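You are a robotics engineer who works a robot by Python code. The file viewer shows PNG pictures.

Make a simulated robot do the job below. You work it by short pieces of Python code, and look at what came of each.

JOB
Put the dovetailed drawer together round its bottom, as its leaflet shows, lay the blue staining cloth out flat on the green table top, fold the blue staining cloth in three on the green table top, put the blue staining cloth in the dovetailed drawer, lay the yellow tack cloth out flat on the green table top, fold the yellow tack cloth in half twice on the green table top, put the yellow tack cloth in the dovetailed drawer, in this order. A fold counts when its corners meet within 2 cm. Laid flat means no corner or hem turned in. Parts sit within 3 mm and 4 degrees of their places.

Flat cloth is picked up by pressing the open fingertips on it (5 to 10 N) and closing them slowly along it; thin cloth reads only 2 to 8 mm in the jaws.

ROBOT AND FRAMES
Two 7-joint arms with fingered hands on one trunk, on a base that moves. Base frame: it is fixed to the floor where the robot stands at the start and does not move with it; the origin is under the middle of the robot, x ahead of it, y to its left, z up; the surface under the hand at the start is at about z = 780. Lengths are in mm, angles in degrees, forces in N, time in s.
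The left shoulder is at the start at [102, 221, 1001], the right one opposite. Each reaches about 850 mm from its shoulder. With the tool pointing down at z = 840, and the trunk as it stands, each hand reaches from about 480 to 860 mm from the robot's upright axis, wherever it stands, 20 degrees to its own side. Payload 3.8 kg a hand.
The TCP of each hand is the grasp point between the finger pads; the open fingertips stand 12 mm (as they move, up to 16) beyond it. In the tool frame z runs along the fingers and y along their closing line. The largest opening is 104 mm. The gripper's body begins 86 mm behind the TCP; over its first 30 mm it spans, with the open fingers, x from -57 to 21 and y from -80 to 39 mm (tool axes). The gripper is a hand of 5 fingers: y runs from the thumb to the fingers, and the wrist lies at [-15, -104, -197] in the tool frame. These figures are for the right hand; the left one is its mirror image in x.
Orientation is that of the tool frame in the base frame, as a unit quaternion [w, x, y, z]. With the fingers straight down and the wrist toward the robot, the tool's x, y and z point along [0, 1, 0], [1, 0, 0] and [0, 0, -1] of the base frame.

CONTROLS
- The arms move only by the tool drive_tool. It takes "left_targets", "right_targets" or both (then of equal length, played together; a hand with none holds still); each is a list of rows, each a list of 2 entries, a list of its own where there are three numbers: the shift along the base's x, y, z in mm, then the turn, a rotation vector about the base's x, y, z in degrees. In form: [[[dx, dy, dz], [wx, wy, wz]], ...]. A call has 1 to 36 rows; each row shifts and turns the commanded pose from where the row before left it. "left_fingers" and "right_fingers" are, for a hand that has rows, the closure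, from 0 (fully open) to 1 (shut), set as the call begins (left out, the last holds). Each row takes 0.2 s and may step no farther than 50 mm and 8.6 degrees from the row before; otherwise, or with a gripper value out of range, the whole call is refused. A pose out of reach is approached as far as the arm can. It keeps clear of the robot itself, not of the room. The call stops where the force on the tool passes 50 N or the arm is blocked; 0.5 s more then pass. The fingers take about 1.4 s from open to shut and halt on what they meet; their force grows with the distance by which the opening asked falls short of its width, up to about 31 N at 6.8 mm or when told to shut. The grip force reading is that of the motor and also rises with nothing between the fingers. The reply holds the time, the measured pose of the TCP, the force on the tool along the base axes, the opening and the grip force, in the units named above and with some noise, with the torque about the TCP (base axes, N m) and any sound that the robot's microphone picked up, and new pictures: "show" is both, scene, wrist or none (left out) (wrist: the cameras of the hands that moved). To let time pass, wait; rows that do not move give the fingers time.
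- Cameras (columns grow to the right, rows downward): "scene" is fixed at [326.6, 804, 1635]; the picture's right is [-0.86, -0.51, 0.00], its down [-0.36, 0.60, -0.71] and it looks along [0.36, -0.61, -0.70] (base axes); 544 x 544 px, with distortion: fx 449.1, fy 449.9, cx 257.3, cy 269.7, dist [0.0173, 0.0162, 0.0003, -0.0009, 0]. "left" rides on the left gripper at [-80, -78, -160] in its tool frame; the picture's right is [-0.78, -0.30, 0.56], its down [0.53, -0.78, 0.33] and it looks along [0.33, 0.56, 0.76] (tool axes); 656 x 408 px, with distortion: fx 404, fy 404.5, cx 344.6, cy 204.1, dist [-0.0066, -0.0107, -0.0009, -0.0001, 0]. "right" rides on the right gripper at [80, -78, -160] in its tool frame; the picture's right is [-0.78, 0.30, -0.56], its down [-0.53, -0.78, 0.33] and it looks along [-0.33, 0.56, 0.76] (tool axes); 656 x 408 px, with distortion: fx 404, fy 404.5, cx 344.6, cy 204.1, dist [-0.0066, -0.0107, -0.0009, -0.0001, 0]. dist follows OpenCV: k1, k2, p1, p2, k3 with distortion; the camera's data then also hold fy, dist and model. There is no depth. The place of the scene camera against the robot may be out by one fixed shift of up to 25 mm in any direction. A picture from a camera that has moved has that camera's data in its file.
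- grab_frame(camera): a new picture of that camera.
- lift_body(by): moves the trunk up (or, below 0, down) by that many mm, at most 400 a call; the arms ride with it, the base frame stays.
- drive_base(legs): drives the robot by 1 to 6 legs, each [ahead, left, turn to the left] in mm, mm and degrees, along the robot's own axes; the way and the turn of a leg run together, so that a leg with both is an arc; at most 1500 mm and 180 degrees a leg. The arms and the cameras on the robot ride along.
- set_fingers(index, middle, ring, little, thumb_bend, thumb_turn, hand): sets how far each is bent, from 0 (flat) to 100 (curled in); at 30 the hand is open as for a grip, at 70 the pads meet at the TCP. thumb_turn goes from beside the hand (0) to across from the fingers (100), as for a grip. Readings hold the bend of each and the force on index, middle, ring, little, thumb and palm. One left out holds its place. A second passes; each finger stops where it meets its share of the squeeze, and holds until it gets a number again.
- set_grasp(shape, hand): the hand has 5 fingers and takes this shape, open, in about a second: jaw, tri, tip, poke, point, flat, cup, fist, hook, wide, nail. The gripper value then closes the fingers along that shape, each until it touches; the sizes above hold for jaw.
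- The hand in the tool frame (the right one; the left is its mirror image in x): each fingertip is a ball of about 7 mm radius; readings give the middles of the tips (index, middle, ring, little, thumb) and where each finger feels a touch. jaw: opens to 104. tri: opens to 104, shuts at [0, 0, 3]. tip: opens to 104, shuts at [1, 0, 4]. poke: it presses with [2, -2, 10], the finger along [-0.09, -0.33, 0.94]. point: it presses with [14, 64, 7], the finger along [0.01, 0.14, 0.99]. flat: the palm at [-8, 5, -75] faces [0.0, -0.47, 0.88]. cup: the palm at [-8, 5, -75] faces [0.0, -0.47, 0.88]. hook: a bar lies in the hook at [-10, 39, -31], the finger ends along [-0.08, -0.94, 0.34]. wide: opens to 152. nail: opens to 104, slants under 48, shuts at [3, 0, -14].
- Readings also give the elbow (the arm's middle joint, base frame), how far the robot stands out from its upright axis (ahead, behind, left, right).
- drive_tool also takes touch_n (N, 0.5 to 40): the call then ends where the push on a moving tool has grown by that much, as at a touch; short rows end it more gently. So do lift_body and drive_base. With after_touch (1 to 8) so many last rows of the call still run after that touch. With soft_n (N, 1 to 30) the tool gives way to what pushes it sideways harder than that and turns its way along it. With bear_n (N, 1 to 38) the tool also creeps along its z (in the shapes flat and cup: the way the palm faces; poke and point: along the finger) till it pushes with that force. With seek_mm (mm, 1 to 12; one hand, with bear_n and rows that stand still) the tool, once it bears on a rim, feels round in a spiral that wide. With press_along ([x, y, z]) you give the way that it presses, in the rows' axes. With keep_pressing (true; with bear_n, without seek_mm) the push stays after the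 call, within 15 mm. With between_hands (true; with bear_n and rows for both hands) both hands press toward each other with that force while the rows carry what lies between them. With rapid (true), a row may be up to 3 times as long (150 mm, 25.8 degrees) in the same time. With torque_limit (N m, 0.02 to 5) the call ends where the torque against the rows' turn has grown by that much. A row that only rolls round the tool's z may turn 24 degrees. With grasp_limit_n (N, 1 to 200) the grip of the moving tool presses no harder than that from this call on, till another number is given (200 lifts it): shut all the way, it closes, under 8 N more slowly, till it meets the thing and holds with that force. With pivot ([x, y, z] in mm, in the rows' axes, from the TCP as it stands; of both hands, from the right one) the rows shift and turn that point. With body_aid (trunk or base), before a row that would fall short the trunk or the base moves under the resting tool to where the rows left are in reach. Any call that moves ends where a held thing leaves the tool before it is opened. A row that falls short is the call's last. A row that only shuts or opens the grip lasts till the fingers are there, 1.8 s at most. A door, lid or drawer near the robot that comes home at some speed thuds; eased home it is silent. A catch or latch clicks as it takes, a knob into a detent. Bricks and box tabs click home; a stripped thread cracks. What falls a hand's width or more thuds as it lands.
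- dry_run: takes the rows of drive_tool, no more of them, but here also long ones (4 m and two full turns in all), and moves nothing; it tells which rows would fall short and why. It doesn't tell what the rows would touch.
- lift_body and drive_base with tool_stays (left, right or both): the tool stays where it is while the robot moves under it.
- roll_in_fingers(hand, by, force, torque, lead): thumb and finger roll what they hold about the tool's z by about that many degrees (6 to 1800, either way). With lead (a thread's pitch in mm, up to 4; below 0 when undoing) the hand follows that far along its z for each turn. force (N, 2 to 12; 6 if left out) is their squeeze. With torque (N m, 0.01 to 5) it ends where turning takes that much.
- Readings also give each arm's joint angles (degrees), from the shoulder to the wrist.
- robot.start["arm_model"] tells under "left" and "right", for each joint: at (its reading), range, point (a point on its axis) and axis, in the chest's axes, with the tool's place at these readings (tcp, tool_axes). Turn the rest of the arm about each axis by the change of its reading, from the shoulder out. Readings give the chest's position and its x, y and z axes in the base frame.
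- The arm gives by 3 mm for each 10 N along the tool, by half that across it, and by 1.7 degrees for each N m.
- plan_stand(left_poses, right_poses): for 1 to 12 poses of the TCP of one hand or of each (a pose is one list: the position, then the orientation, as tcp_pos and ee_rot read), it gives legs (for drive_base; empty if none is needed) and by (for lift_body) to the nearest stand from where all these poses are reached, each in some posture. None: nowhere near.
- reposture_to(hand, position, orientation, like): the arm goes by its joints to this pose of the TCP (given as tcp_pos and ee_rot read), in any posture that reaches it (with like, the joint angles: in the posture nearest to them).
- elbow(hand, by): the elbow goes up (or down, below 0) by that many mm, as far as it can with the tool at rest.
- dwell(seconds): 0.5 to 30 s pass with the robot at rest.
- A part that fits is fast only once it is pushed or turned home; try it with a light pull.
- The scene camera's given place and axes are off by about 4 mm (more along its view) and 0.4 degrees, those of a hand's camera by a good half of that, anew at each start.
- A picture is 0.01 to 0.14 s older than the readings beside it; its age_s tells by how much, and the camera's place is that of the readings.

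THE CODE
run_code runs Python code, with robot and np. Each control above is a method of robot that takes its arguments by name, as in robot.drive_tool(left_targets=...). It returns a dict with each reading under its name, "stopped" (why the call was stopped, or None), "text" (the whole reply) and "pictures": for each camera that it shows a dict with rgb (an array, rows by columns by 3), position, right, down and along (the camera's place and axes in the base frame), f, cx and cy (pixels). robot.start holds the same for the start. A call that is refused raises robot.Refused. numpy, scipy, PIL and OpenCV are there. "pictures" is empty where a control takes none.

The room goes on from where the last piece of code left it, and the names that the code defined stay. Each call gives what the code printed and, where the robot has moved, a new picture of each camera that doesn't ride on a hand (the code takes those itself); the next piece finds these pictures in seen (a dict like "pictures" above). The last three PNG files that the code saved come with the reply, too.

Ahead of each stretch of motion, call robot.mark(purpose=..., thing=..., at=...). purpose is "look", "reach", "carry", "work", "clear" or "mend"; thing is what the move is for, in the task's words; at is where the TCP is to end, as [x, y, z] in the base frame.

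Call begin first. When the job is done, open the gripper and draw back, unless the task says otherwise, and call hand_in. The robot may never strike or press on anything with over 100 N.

Request:
begin()

```text
The code runs in /workdir/runs/start0.
time_s: 0.0
left_tcp_pos: [447.0, 126.6, 1056.5]
left_ee_rot: [0.0, 0.707, 0.707, 0.0]
left_force: [0.1, -0.6, -1.1]
left_ft_torque: [0.02, 0.01, -0.06]
left_width: 103.5
left_finger_force: 0.0
left_shape: jaw
left_bend: [30.0, 30.0, 30.0, 30.0, 30.0, 97.0]
left_finger forces: [0.0, 0.1, 0.1, 0.0, 0.0, 0.0]
left_fingertips: [[-6.4, 58.7, 2.3], [10.9, 58.8, 3.9], [28.3, 59.9, -0.2], [42.6, 56.7, -19.3], [-0.4, -58.9, 1.8]]
left_joint angles: [120.6, 44.7, -52.4, 121.0, 83.7, -115.2, 69.0]
left_elbow: [318.4, 411.2, 1064.5]
right_tcp_pos: [495.0, -241.9, 1068.1]
right_ee_rot: [0.0, 0.708, 0.707, 0.0]
right_force: [-0.1, 0.3, 0.2]
right_ft_torque: [0.06, 0.01, 0.02]
right_width: 103.5
right_finger_force: 0.1
right_shape: jaw
right_bend: [30.0, 30.0, 30.0, 30.0, 30.0, 97.0]
right_finger forces: [0.0, 0.0, 0.0, 0.0, 0.0, 0.0]
right_fingertips: [[5.5, 57.9, 2.4], [-11.1, 59.3, 3.7], [-28.0, 59.0, -0.2], [-44.0, 57.3, -18.2], [-0.4, -58.8, 2.2]]
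right_joint angles: [14.0, 124.2, 39.7, 112.9, 110.6, -74.1, 42.7]
right_elbow: [141.4, -452.1, 1177.8]
trunk travel left (down, up): [-100.0, 356.0]
robot x, y, heading: [-2.7, 0.3, 0.1]
stands out: [571.0, 316.0, 484.0, 531.0]
chest position: [64.4, 0.1, 1014.6]
chest axes: [[0.9459, 0.0, -0.3246], [0.0, 1.0, 0.0], [0.3246, 0.0, 0.9459]]
at 0 s; pictures: scene
```

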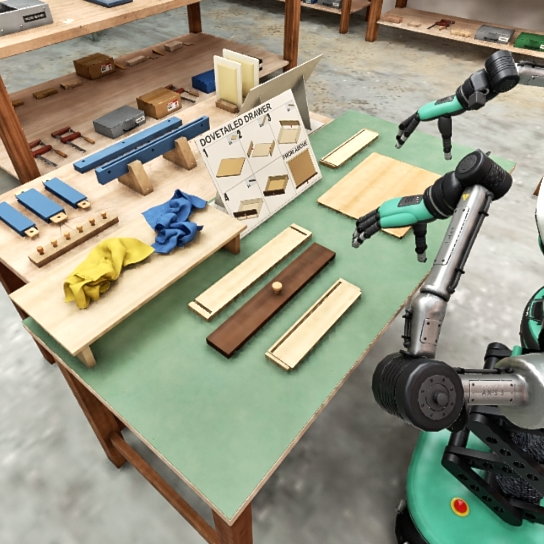

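```python
from PIL import Image
import cv2, json
print(robot.start.keys())
print(robot.start['arm_model'])
P={}
for c in ['scene','left','right']:
    r=robot.grab_frame(camera=c)
    print(r.keys() if c=='scene' else '')
    p=r['pictures'][c]; P[c]=p
    print({k:v for k,v in p.items() if k!='rgb'})
    im=Image.fromarray(p['rgb']); im=im.resize((im.width*2,im.height*2),Image.LANCZOS); im.save(c+'.png')
```

```text
dict_keys(['stopped', 'text', 'time_s', 'left_tcp_pos', 'left_ee_rot', 'left_force', 'left_ft_torque', 'left_width', 'left_finger_force', 'left_shape', 'left_bend', 'left_finger forces', 'left_fingertips', 'left_joint angles', 'left_elbow', 'right_tcp_pos', 'right_ee_rot', 'right_force', 'right_ft_torque', 'right_width', 'right_finger_force', 'right_shape', 'right_bend', 'right_finger forces', 'right_fingertips', 'right_joint angles', 'right_elbow', 'trunk travel left (down, up)', 'robot x, y, heading', 'stands out', 'chest position', 'chest axes', 'pictures', 'arm_model'])
{'left': {'at': [120.55, 44.71, -52.37, 121.05, 83.7, -115.17, 69.02], 'range': [[-66.0, 170.0], [-23.0, 147.0], [-147.0, 147.0], [2.0, 144.0], [-164.0, 164.0], [-115.0, 115.0], [-172.0, 172.0]], 'point': [[39.6, 152.1, 0.2], [39.6, 221.1, 0.2], [93.2, 282.8, 31.8], [223.3, 409.9, 129.7], [223.5, 330.5, 204.3], [185.4, 142.0, 317.4], [231.0, 142.0, 286.6]], 'axis': [[0.0, -1.0, 0.0], [-0.5086, 0.0, 0.861], [-0.6119, -0.7035, -0.3615], [0.7726, -0.434, -0.4634], [0.1707, 0.845, -0.5068], [-0.523, -0.3582, -0.7734], [-0.8284, 0.0, 0.5601]], 'slides': [False, False, False, False, False, False, False], 'tcp': [348.2, 127.0, 164.7], 'tool_axes': [[-0.0001, 1.0, -0.0001], [0.9459, 0.0001, 0.3245], [0.3245, -0.0001, -0.9459]]}, 'right': {'at': [14.04, 124.24, 39.66, 112.91, 110.63, -74.06, 42.75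], 'range': [[-66.0, 170.0], [-23.0, 147.0], [-147.0, 147.0], [2.0, 144.0], [-164.0, 164.0], [-115.0, 115.0], [-172.0, 172.0]], 'point': [[39.6, -152.1, 0.2], [39.6, -221.1, 0.2], [27.6, -293.5, 48.0], [18.0, -451.9, 180.3], [86.8, -401.7, 248.4], [225.7, -256.2, 344.6], [271.3, -256.2, 313.8]], 'axis': [[0.0, -1.0, 0.0], [-0.9701, 0.0, -0.2429], [-0.1367, -0.8266, 0.5459], [-0.7737, 0.4332, 0.4622], [0.623, 0.6526, 0.4312], [0.3802, -0.7344, 0.5623], [0.8284, 0.0, -0.5601]], 'slides': [False, False, False, False, False, False, False], 'tcp': [388.5, -241.2, 191.9], 'tool_axes': [[0.0, 1.0, 0.0], [0.9459, 0.0, 0.3245], [0.3245, 0.0, -0.9459]]}}
dict_keys(['stopped', 'text', 'taken', 'pictures'])
{'position': array([ 326.6,  804. , 1635. ]), 'right': array([-0.8617, -0.5074,  0.    ]), 'down': array([-0.3562,  0.605 , -0.7121]), 'along': array([ 0.3613, -0.6136, -0.7021]), 'f': 449.1, 'cx': 257.3, 'cy': 269.7, 'fy': 449.9, 'dist': array([ 0.0173,  0.0162,  0.0003, -0.0009,  0.    ]), 'model': 'radial', 'age_s': 0.053}

{'position': array([ 368.6,   46.2, 1217.4]), 'right': array([-0.2961, -0.7748, -0.5586]), 'down': array([-0.7768,  0.5356, -0.3312]), 'along': array([ 0.5559,  0.3358, -0.7605]), 'f': 404.0, 'cx': 344.6, 'cy': 204.1, 'fy': 404.5, 'dist': array([-0.0066, -0.0107, -0.0009, -0.0001,  0.    ]), 'model': 'radial', 'age_s': 0.038}

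{'position': array([ 416.2, -160. , 1228.2]), 'right': array([ 0.2969, -0.7755,  0.5571]), 'down': array([-0.7765, -0.5357, -0.332 ]), 'along': array([ 0.5559, -0.334 , -0.7613]), 'f': 404.0, 'cx': 344.6, 'cy': 204.1, 'fy': 404.5, 'dist': array([-0.0066, -0.0107, -0.0009, -0.0001,  0.    ]), 'model': 'radial', 'age_s': 0.035}
at 0 s; pictures: scene.png, left.png, right.png
```

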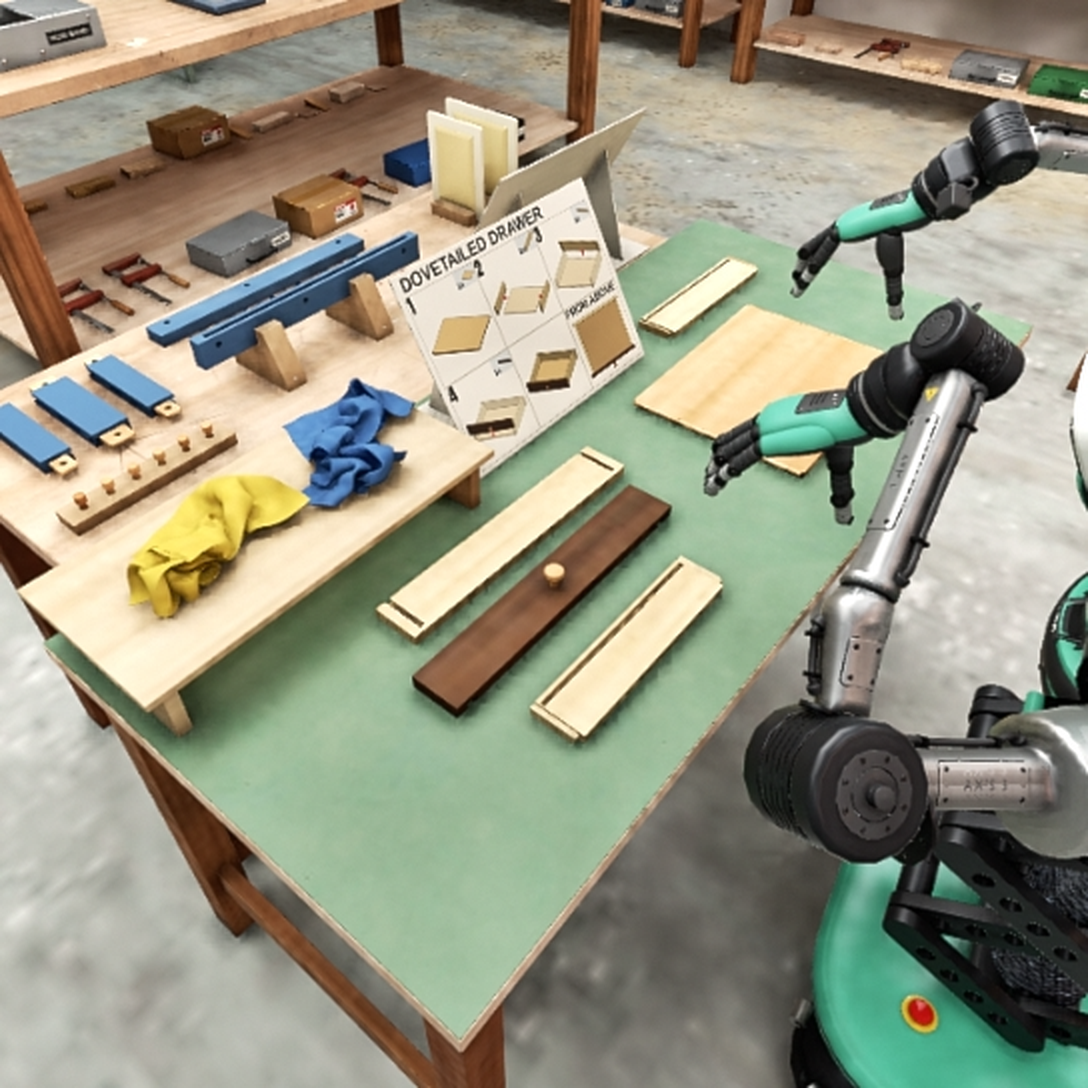

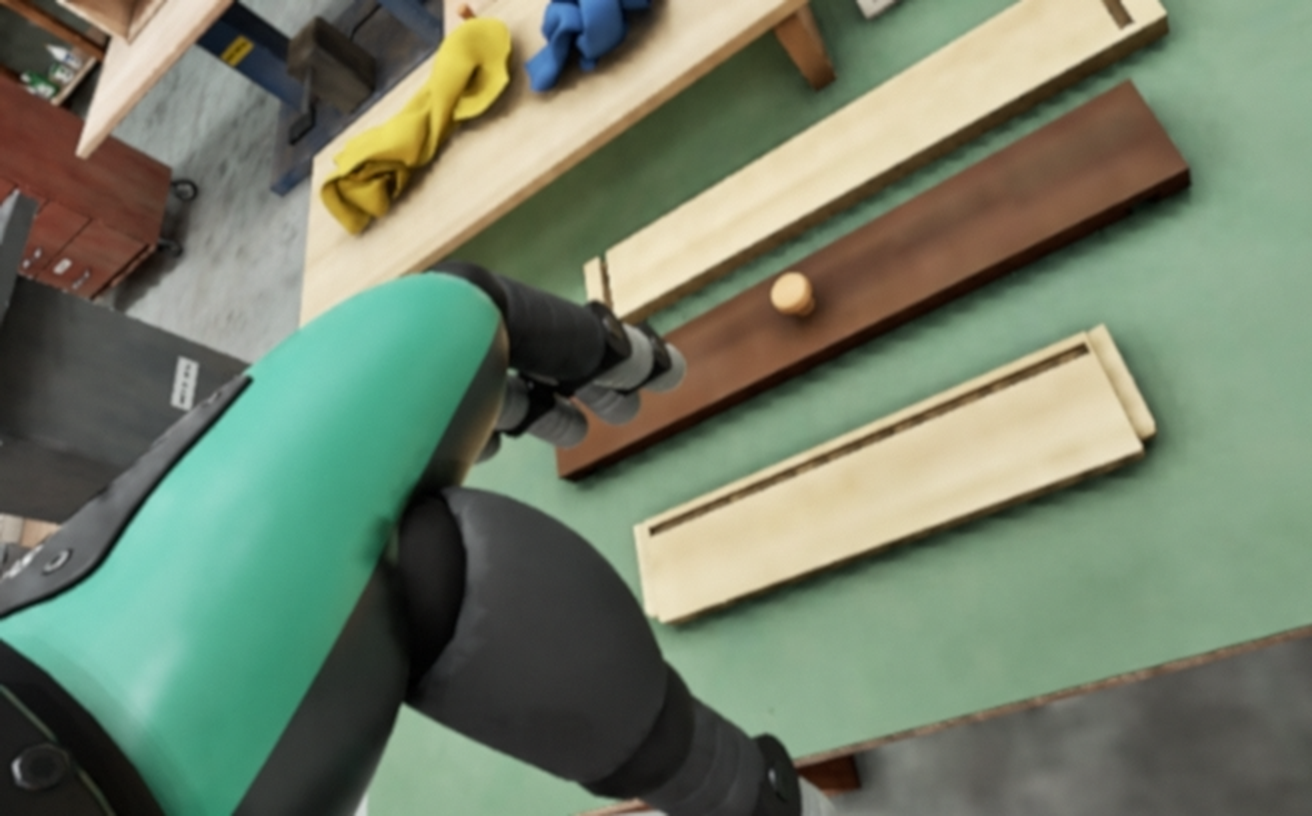

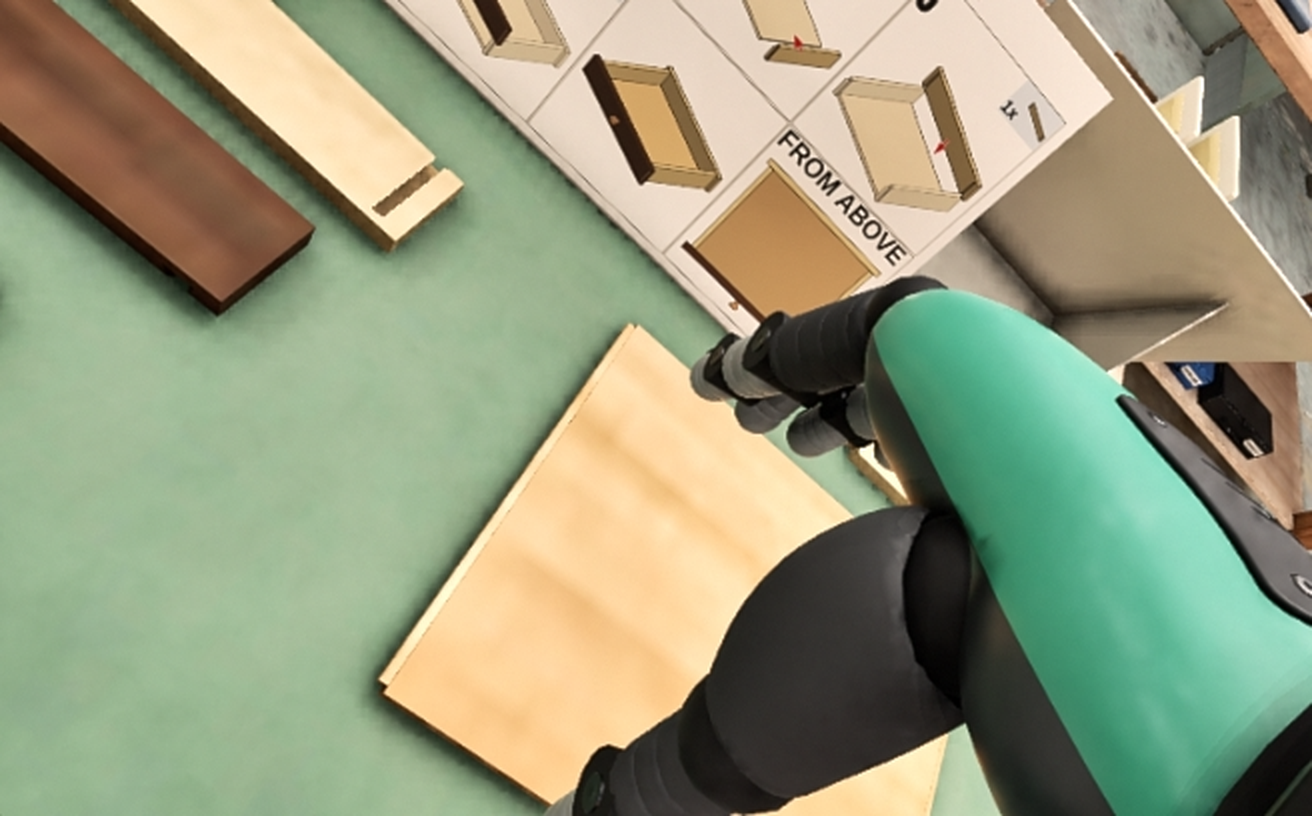

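```python
from scipy.spatial.transform import Rotation as Rot
def grab(c,n=1):
    acc=None
    for i in range(n):
        p=robot.grab_frame(camera=c)['pictures'][c]
        acc=p['rgb'].astype(float) if acc is None else acc+p['rgb']
    p=dict(p); p['rgb']=np.clip(acc/n,0,255).round().astype(np.uint8)
    return p
def Kof(p): return np.array([[p['f'],0,p['cx']],[0,p.get('fy',p['f']),p['cy']],[0,0,1.]])
def Rof(p): return np.array([p['right'],p['down'],p['along']])
def proj(p,X):
    X=np.atleast_2d(np.array(X,float)); Xc=(X-p['position'])@Rof(p).T
    x=Xc[:,0]/Xc[:,2]; y=Xc[:,1]/Xc[:,2]; k1,k2,p1,p2,k3=p['dist']; r2=x*x+y*y
    d=1+k1*r2+k2*r2*r2+k3*r2**3
    xd=x*d+2*p1*x*y+p2*(r2+2*x*x); yd=y*d+p1*(r2+2*y*y)+2*p2*x*y
    return np.stack([p['f']*xd+p['cx'],p['fy']*yd+p['cy']],1)
def ray(p,uv):
    u=cv2.undistortPoints(np.array(uv,float).reshape(-1,1,2),Kof(p),np.array(p['dist'],float)).reshape(-1,2)
    d=np.c_[u,np.ones(len(u))]@Rof(p)
    return d/np.linalg.norm(d,axis=1,keepdims=True)
def onz(p,uv,z):
    d=ray(p,uv); t=(z-p['position'][2])/d[:,2]
    return p['position']+d*t[:,None]
def tri(obs):
    A=np.zeros((3,3)); b=np.zeros(3)
    for p,uv in obs:
        d=ray(p,uv)[0]; M=np.eye(3)-np.outer(d,d); A+=M; b+=M@p['position']
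    X=np.linalg.solve(A,b)
    return X,[np.round(proj(p,X)[0]-uv,1) for p,uv in obs]
def crop(p,x0,y0,x1,y1,s,name,grid=0):
    im=cv2.resize(p['rgb'][y0:y1,x0:x1],None,fx=s,fy=s,interpolation=cv2.INTER_CUBIC)
    if grid:
        for x in range((x0//grid+1)*grid,x1,grid):
            X=int((x-x0+.5)*s); cv2.line(im,(X,0),(X,8),(255,0,0),1); cv2.putText(im,str(x),(X-12,20),0,0.4,(255,0,0),1)
        for y in range((y0//grid+1)*grid,y1,grid):
            Y=int((y-y0+.5)*s); cv2.line(im,(0,Y),(8,Y),(255,0,0),1); cv2.putText(im,str(y),(10,Y+4),0,0.4,(255,0,0),1)
    Image.fromarray(im).save(name); return im
def ortho(p,xr,yr,z,s,name=None,grid=50):
    # top view: up = +x, left = +y ; s px per mm
    xs=xr[1]-(np.arange(int((xr[1]-xr[0])*s))+.5)/s; ys=yr[1]-(np.arange(int((yr[1]-yr[0])*s))+.5)/s
    XX,YY=np.meshgrid(xs,ys,indexing='ij'); X=np.stack([XX.ravel(),YY.ravel(),np.full(XX.size,z)],1)
    uv=proj(p,X).reshape(*XX.shape,2).astype(np.float32)
    Xc=(X-p['position'])@Rof(p).T
    bad=((Xc[:,2]<1)|(np.hypot(Xc[:,0],Xc[:,1])/np.abs(Xc[:,2])>1.3)).reshape(XX.shape); uv[bad]=-10
    im=cv2.remap(p['rgb'],uv[...,0],uv[...,1],cv2.INTER_CUBIC)
    if grid:
        ov=im.copy()
        for x in range(int(np.ceil(xr[0]/grid))*grid,int(xr[1]),grid):
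            r=int((xr[1]-x)*s); cv2.line(ov,(0,r),(im.shape[1],r),(255,0,0),1)
        for y in range(int(np.ceil(yr[0]/grid))*grid,int(yr[1]),grid):
            c=int((yr[1]-y)*s); cv2.line(ov,(c,0),(c,im.shape[0]),(255,0,0),1)
        im=cv2.addWeighted(ov,.3,im,.7,0)
        for x in range(int(np.ceil(xr[0]/grid))*grid,int(xr[1]),grid):
            cv2.putText(im,str(x),(2,int((xr[1]-x)*s)-2),0,0.4,(255,0,255),1)
        for y in range(int(np.ceil(yr[0]/grid))*grid,int(yr[1]),grid):
            cv2.putText(im,str(y),(int((yr[1]-y)*s)+2,12),0,0.4,(255,0,255),1)
    if name: Image.fromarray(im).save(name)
    return im
S0=grab('scene',10); L0=grab('left',10); R0=grab('right',10)
src=np.float32([[390,275],[581,179],[645,354],[472,477]])/2
W,H=1200,850
M=cv2.getPerspectiveTransform(src,np.float32([[20,20],[W-20,20],[W-20,H-20],[20,H-20]]))
Image.fromarray(cv2.warpPerspective(S0['rgb'],M,(W,H),flags=cv2.INTER_CUBIC)).save('a.png')
im=cv2.resize(R0['rgb'],None,fx=4,fy=4,interpolation=cv2.INTER_CUBIC)
Mr=cv2.getRotationMatrix2D((1560,300),47,1); Mr[:,2]+=np.array([700-1560,550-300])
Image.fromarray(cv2.warpAffine(im,Mr,(1400,1100),flags=cv2.INTER_CUBIC)).save('b.png')
ortho(S0,(250,1050),(-800,750),780,1,'c.png');
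```

```text
at 0 s; pictures: a.png, b.png, c.png
```

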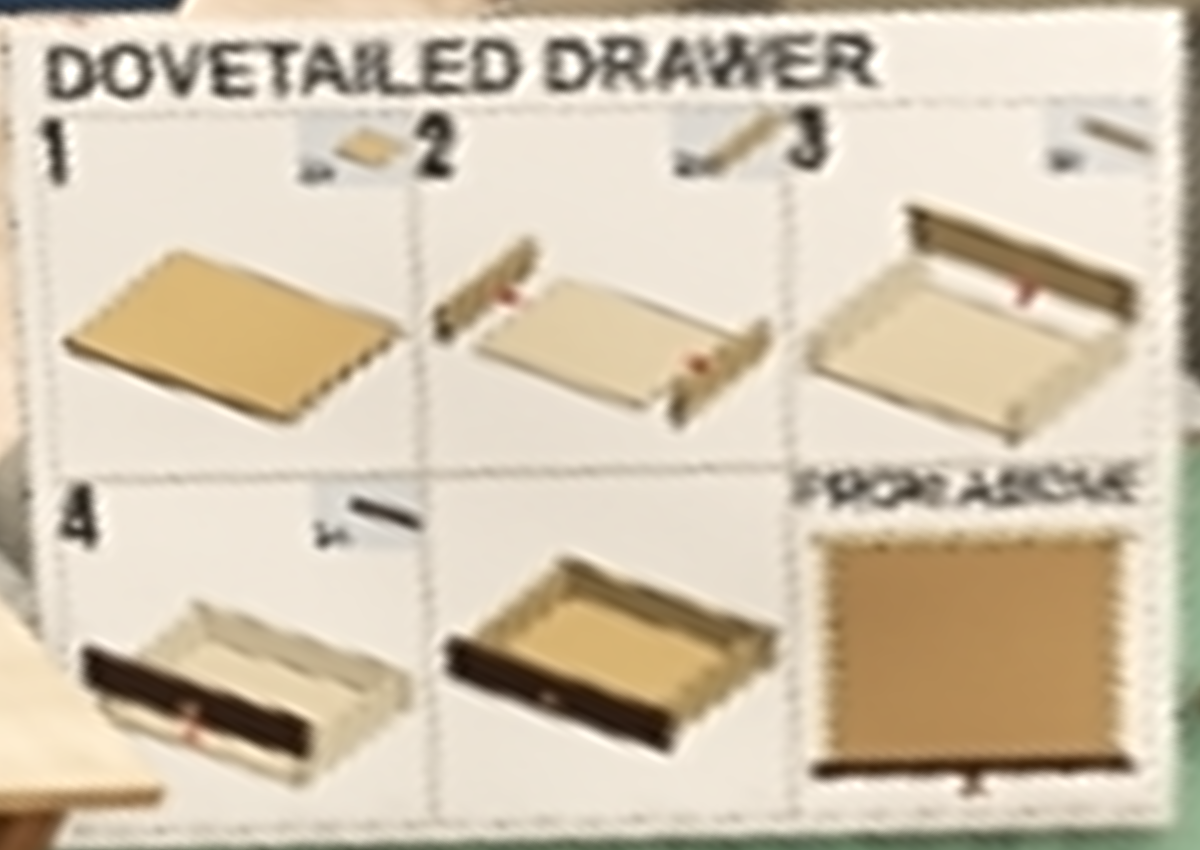

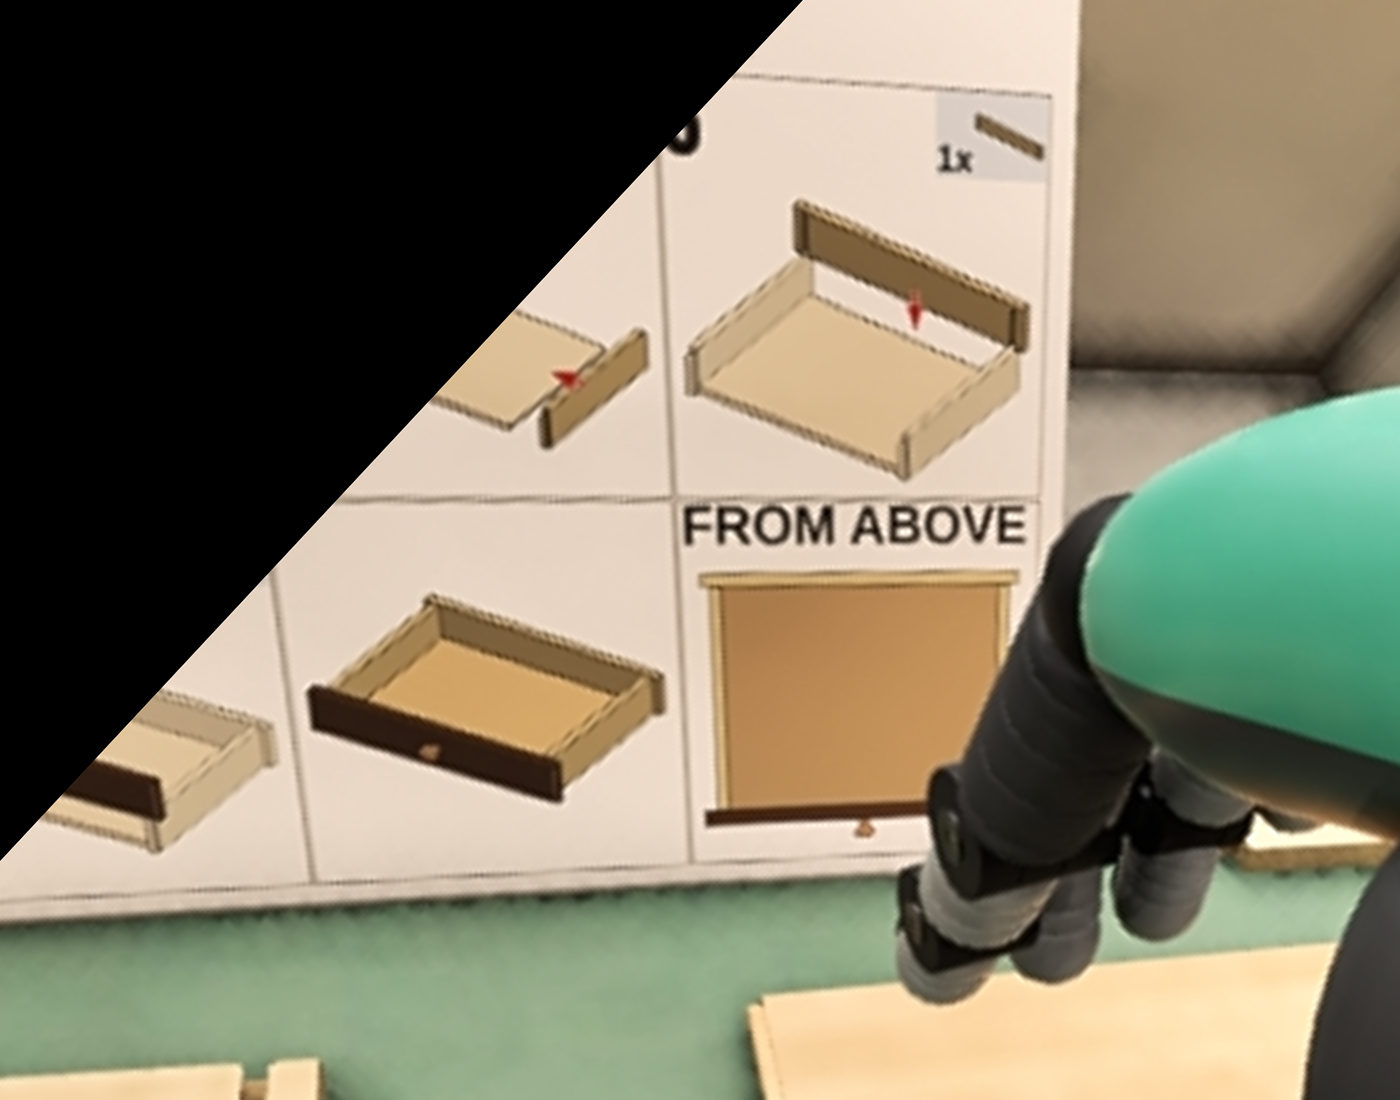

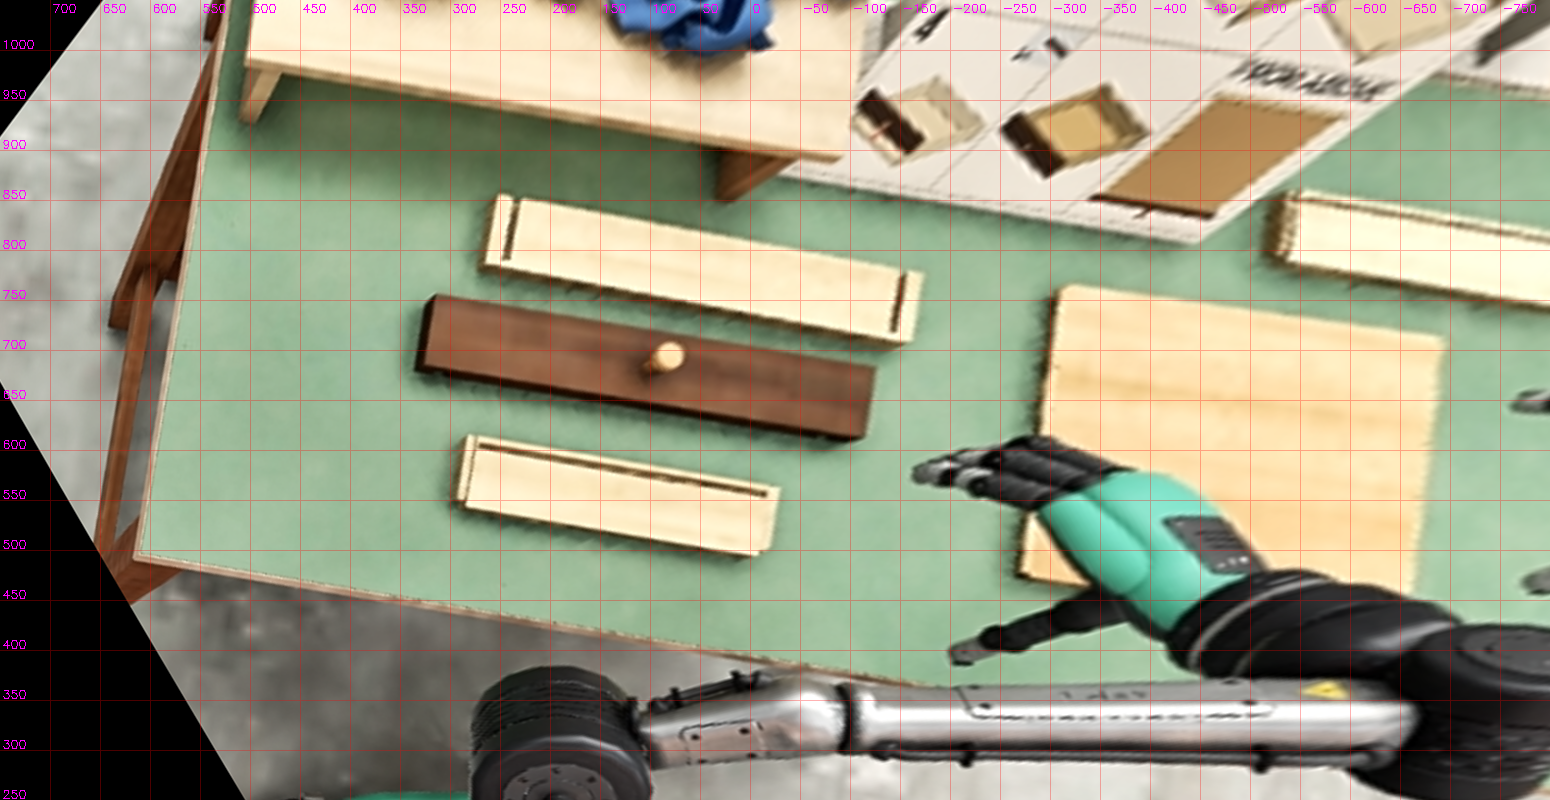

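```python
ortho(S0,(150,1300),(-1250,750),780,0.75,'a.png',100);
ortho(L0,(400,900),(-220,400),792,2.2,'b.png');
ortho(R0,(400,900),(-750,100),792,1.8,'c.png');
```

```text
at 0 s; pictures: a.png, b.png, c.png
```

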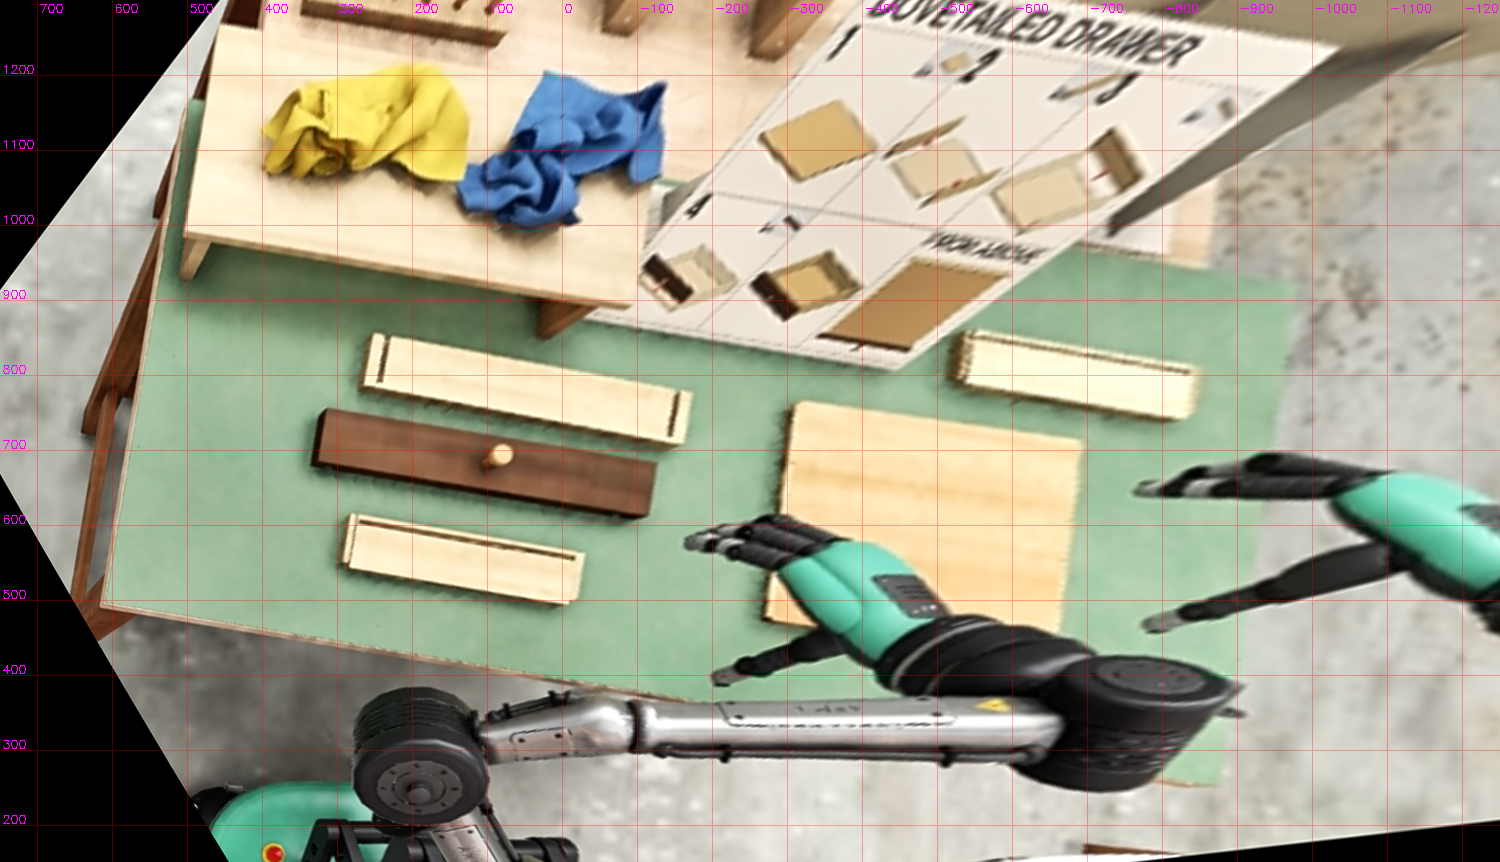

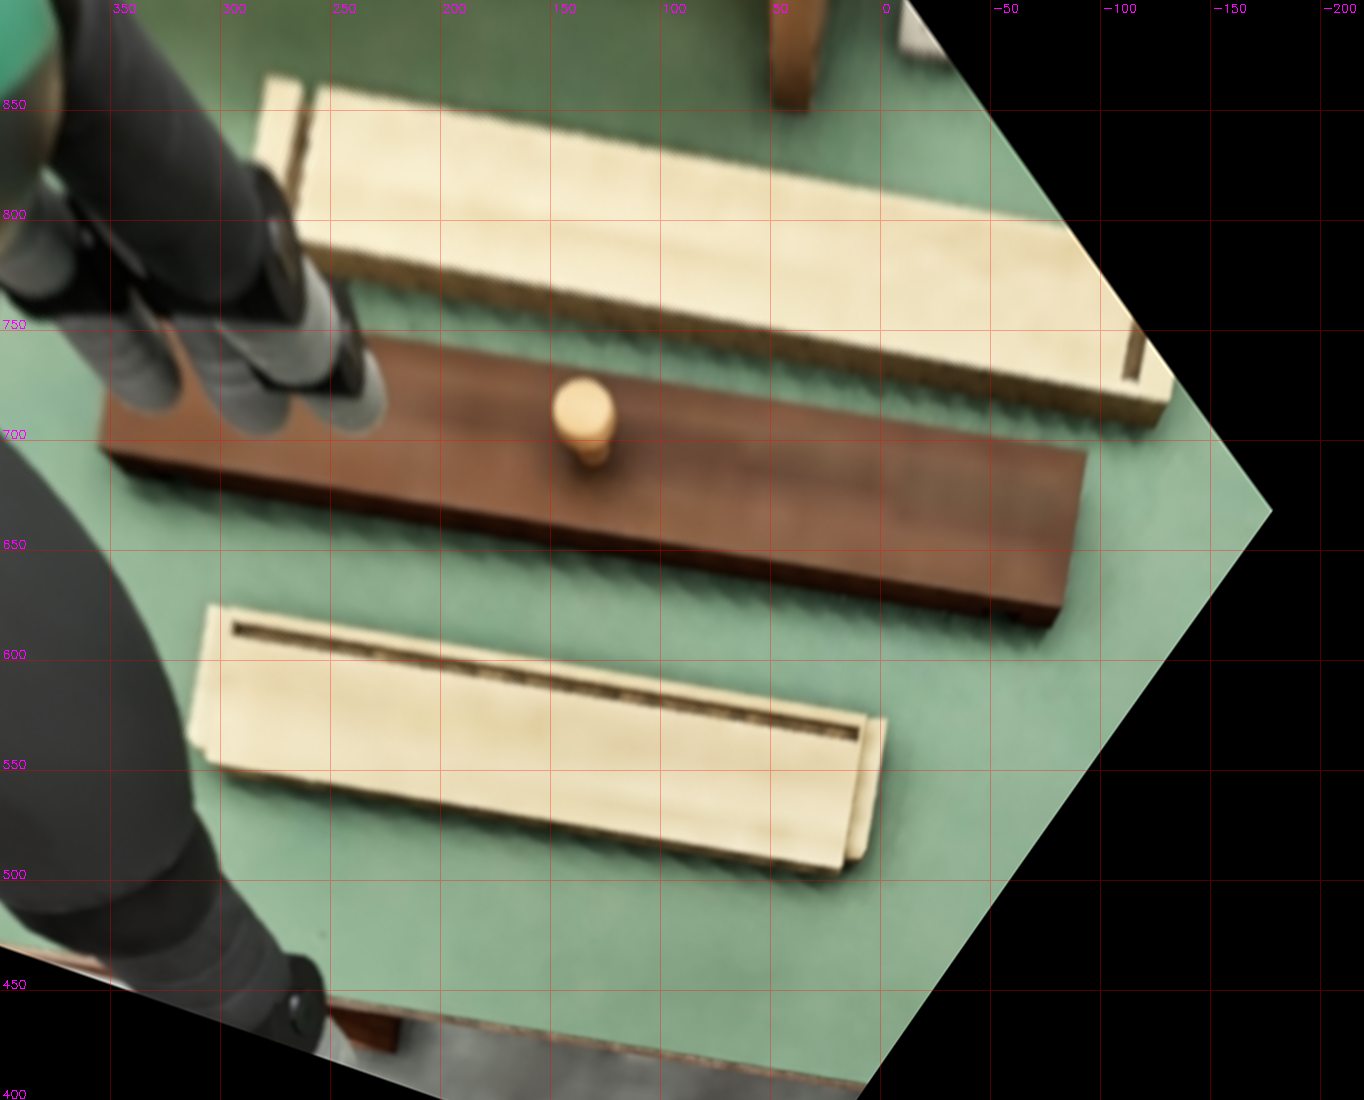

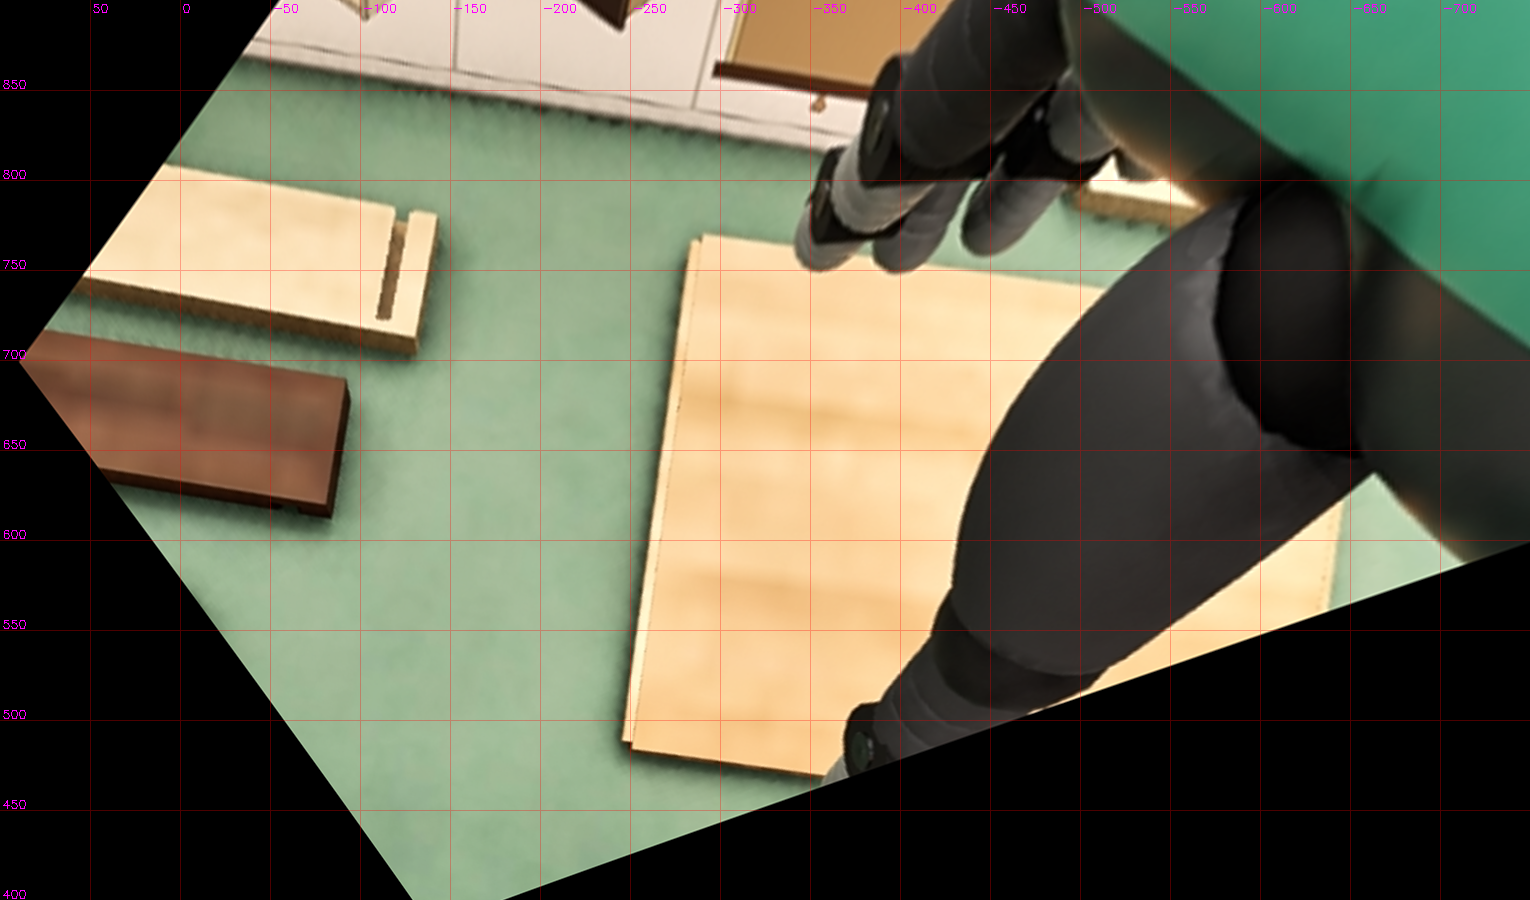

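```python
import time, os
print(os.cpu_count())
crop(R0,60,50,250,175,7,'a.png',10);
crop(L0,490,0,620,250,5,'b.png',10);
a=crop(R0,170,310,230,370,10,'c.png',10); b=crop(R0,290,145,350,205,10,'c.png',10); c=crop(L0,300,255,360,315,10,'c.png',10); d=crop(R0,415,205,475,265,10,'c.png',10)
Image.fromarray(np.vstack([np.hstack([a,b]),np.hstack([c,d])])).save('c.png')
```

```text
2
at 0 s; pictures: a.png, b.png, c.png
```

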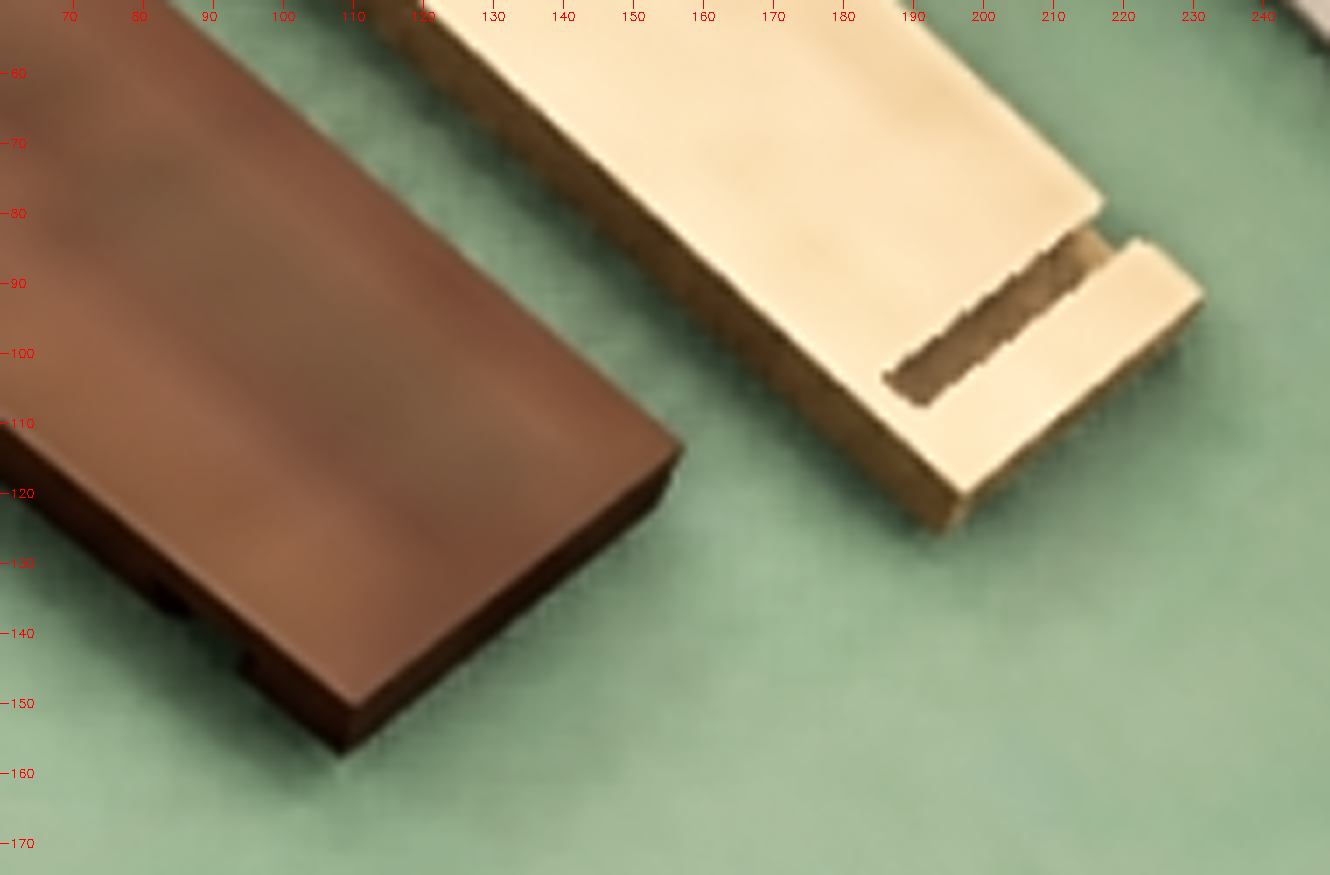

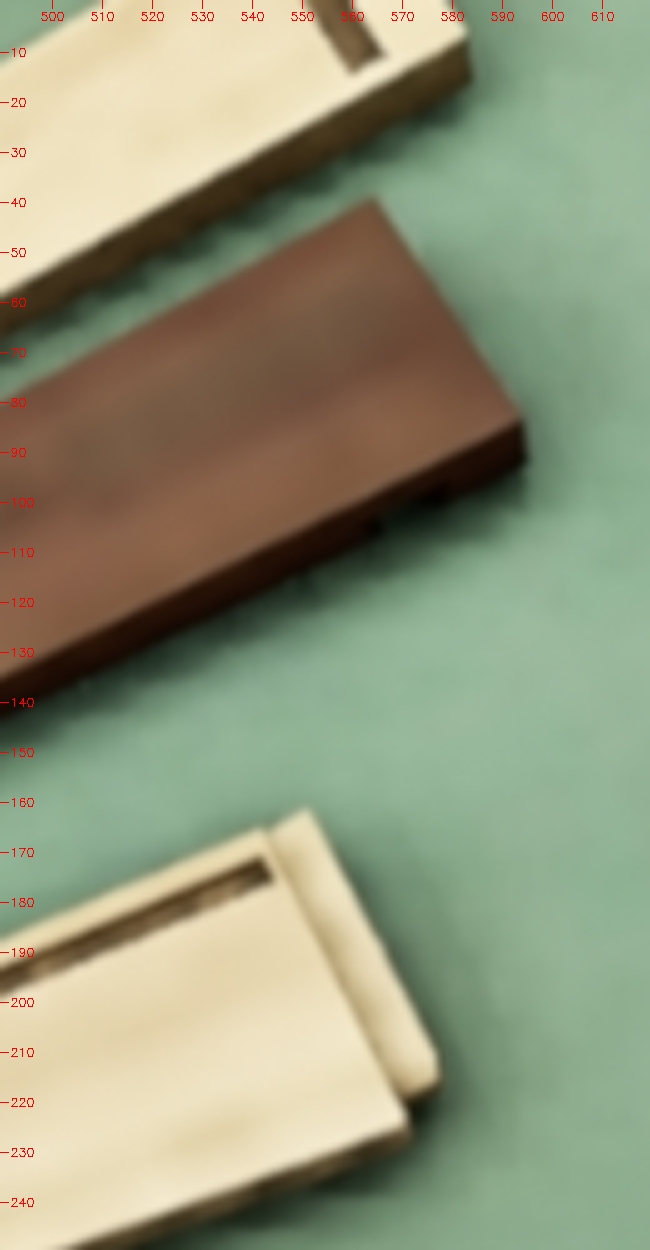

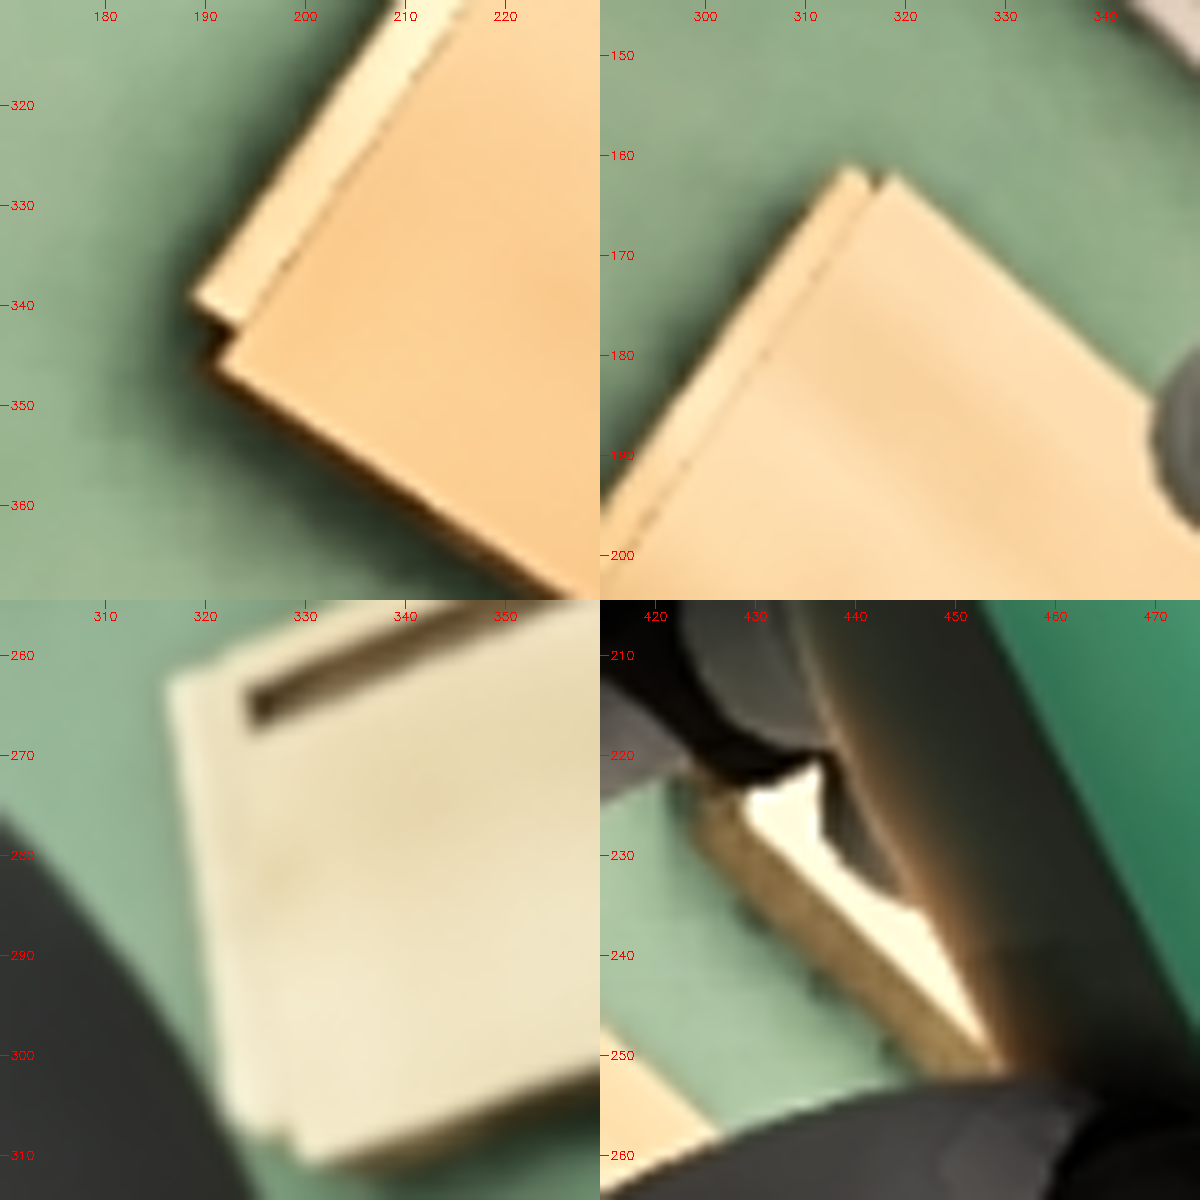

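```python
crop(S0,175,215,375,380,7,'a.png',10);
crop(S0,305,115,455,245,8,'b.png',10);
pairs={'front_nr':((594,82.5),(110.3,150.3)),'front_fr':((564.3,39),(157.3,113.8)),'front_nr_bot':((595,92.5),(108.5,157.5)),'back_nr':((583,6.5),(197,120)),'back_nr_bot':((584,15.5),(194.5,126)),'sock_a':((560.3,14.3),(185.5,103.5)),'sock_b':((566.8,10.8),(191.5,108))}
for k,(a,b) in pairs.items(): 
    X,e=tri([(L0,a),(R0,b)]); print(k,X.round(1),e)
```

```text
front_nr [619.  -81.6 798.3] [array([1.4, 1.1]), array([ 0.7, -1.6])]
front_fr [688.3 -92.8 796.7] [array([1.4, 1.2]), array([ 0.6, -1.7])]
front_nr_bot [619.8 -81.3 778.7] [array([1.2, 1. ]), array([ 0.6, -1.4])]
back_nr [ 712.6 -130.   794.9] [array([1.1, 1. ]), array([ 0.5, -1.3])]
back_nr_bot [ 714.8 -130.7  777.7] [array([1.1, 0.9]), array([ 0.5, -1.3])]
sock_a [ 722.4 -108.9  795.7] [array([1. , 0.9]), array([ 0.5, -1.2])]
sock_b [ 723.5 -117.   793. ] [array([0.9, 0.8]), array([ 0.4, -1. ])]
at 0 s; pictures: a.png, b.png
```

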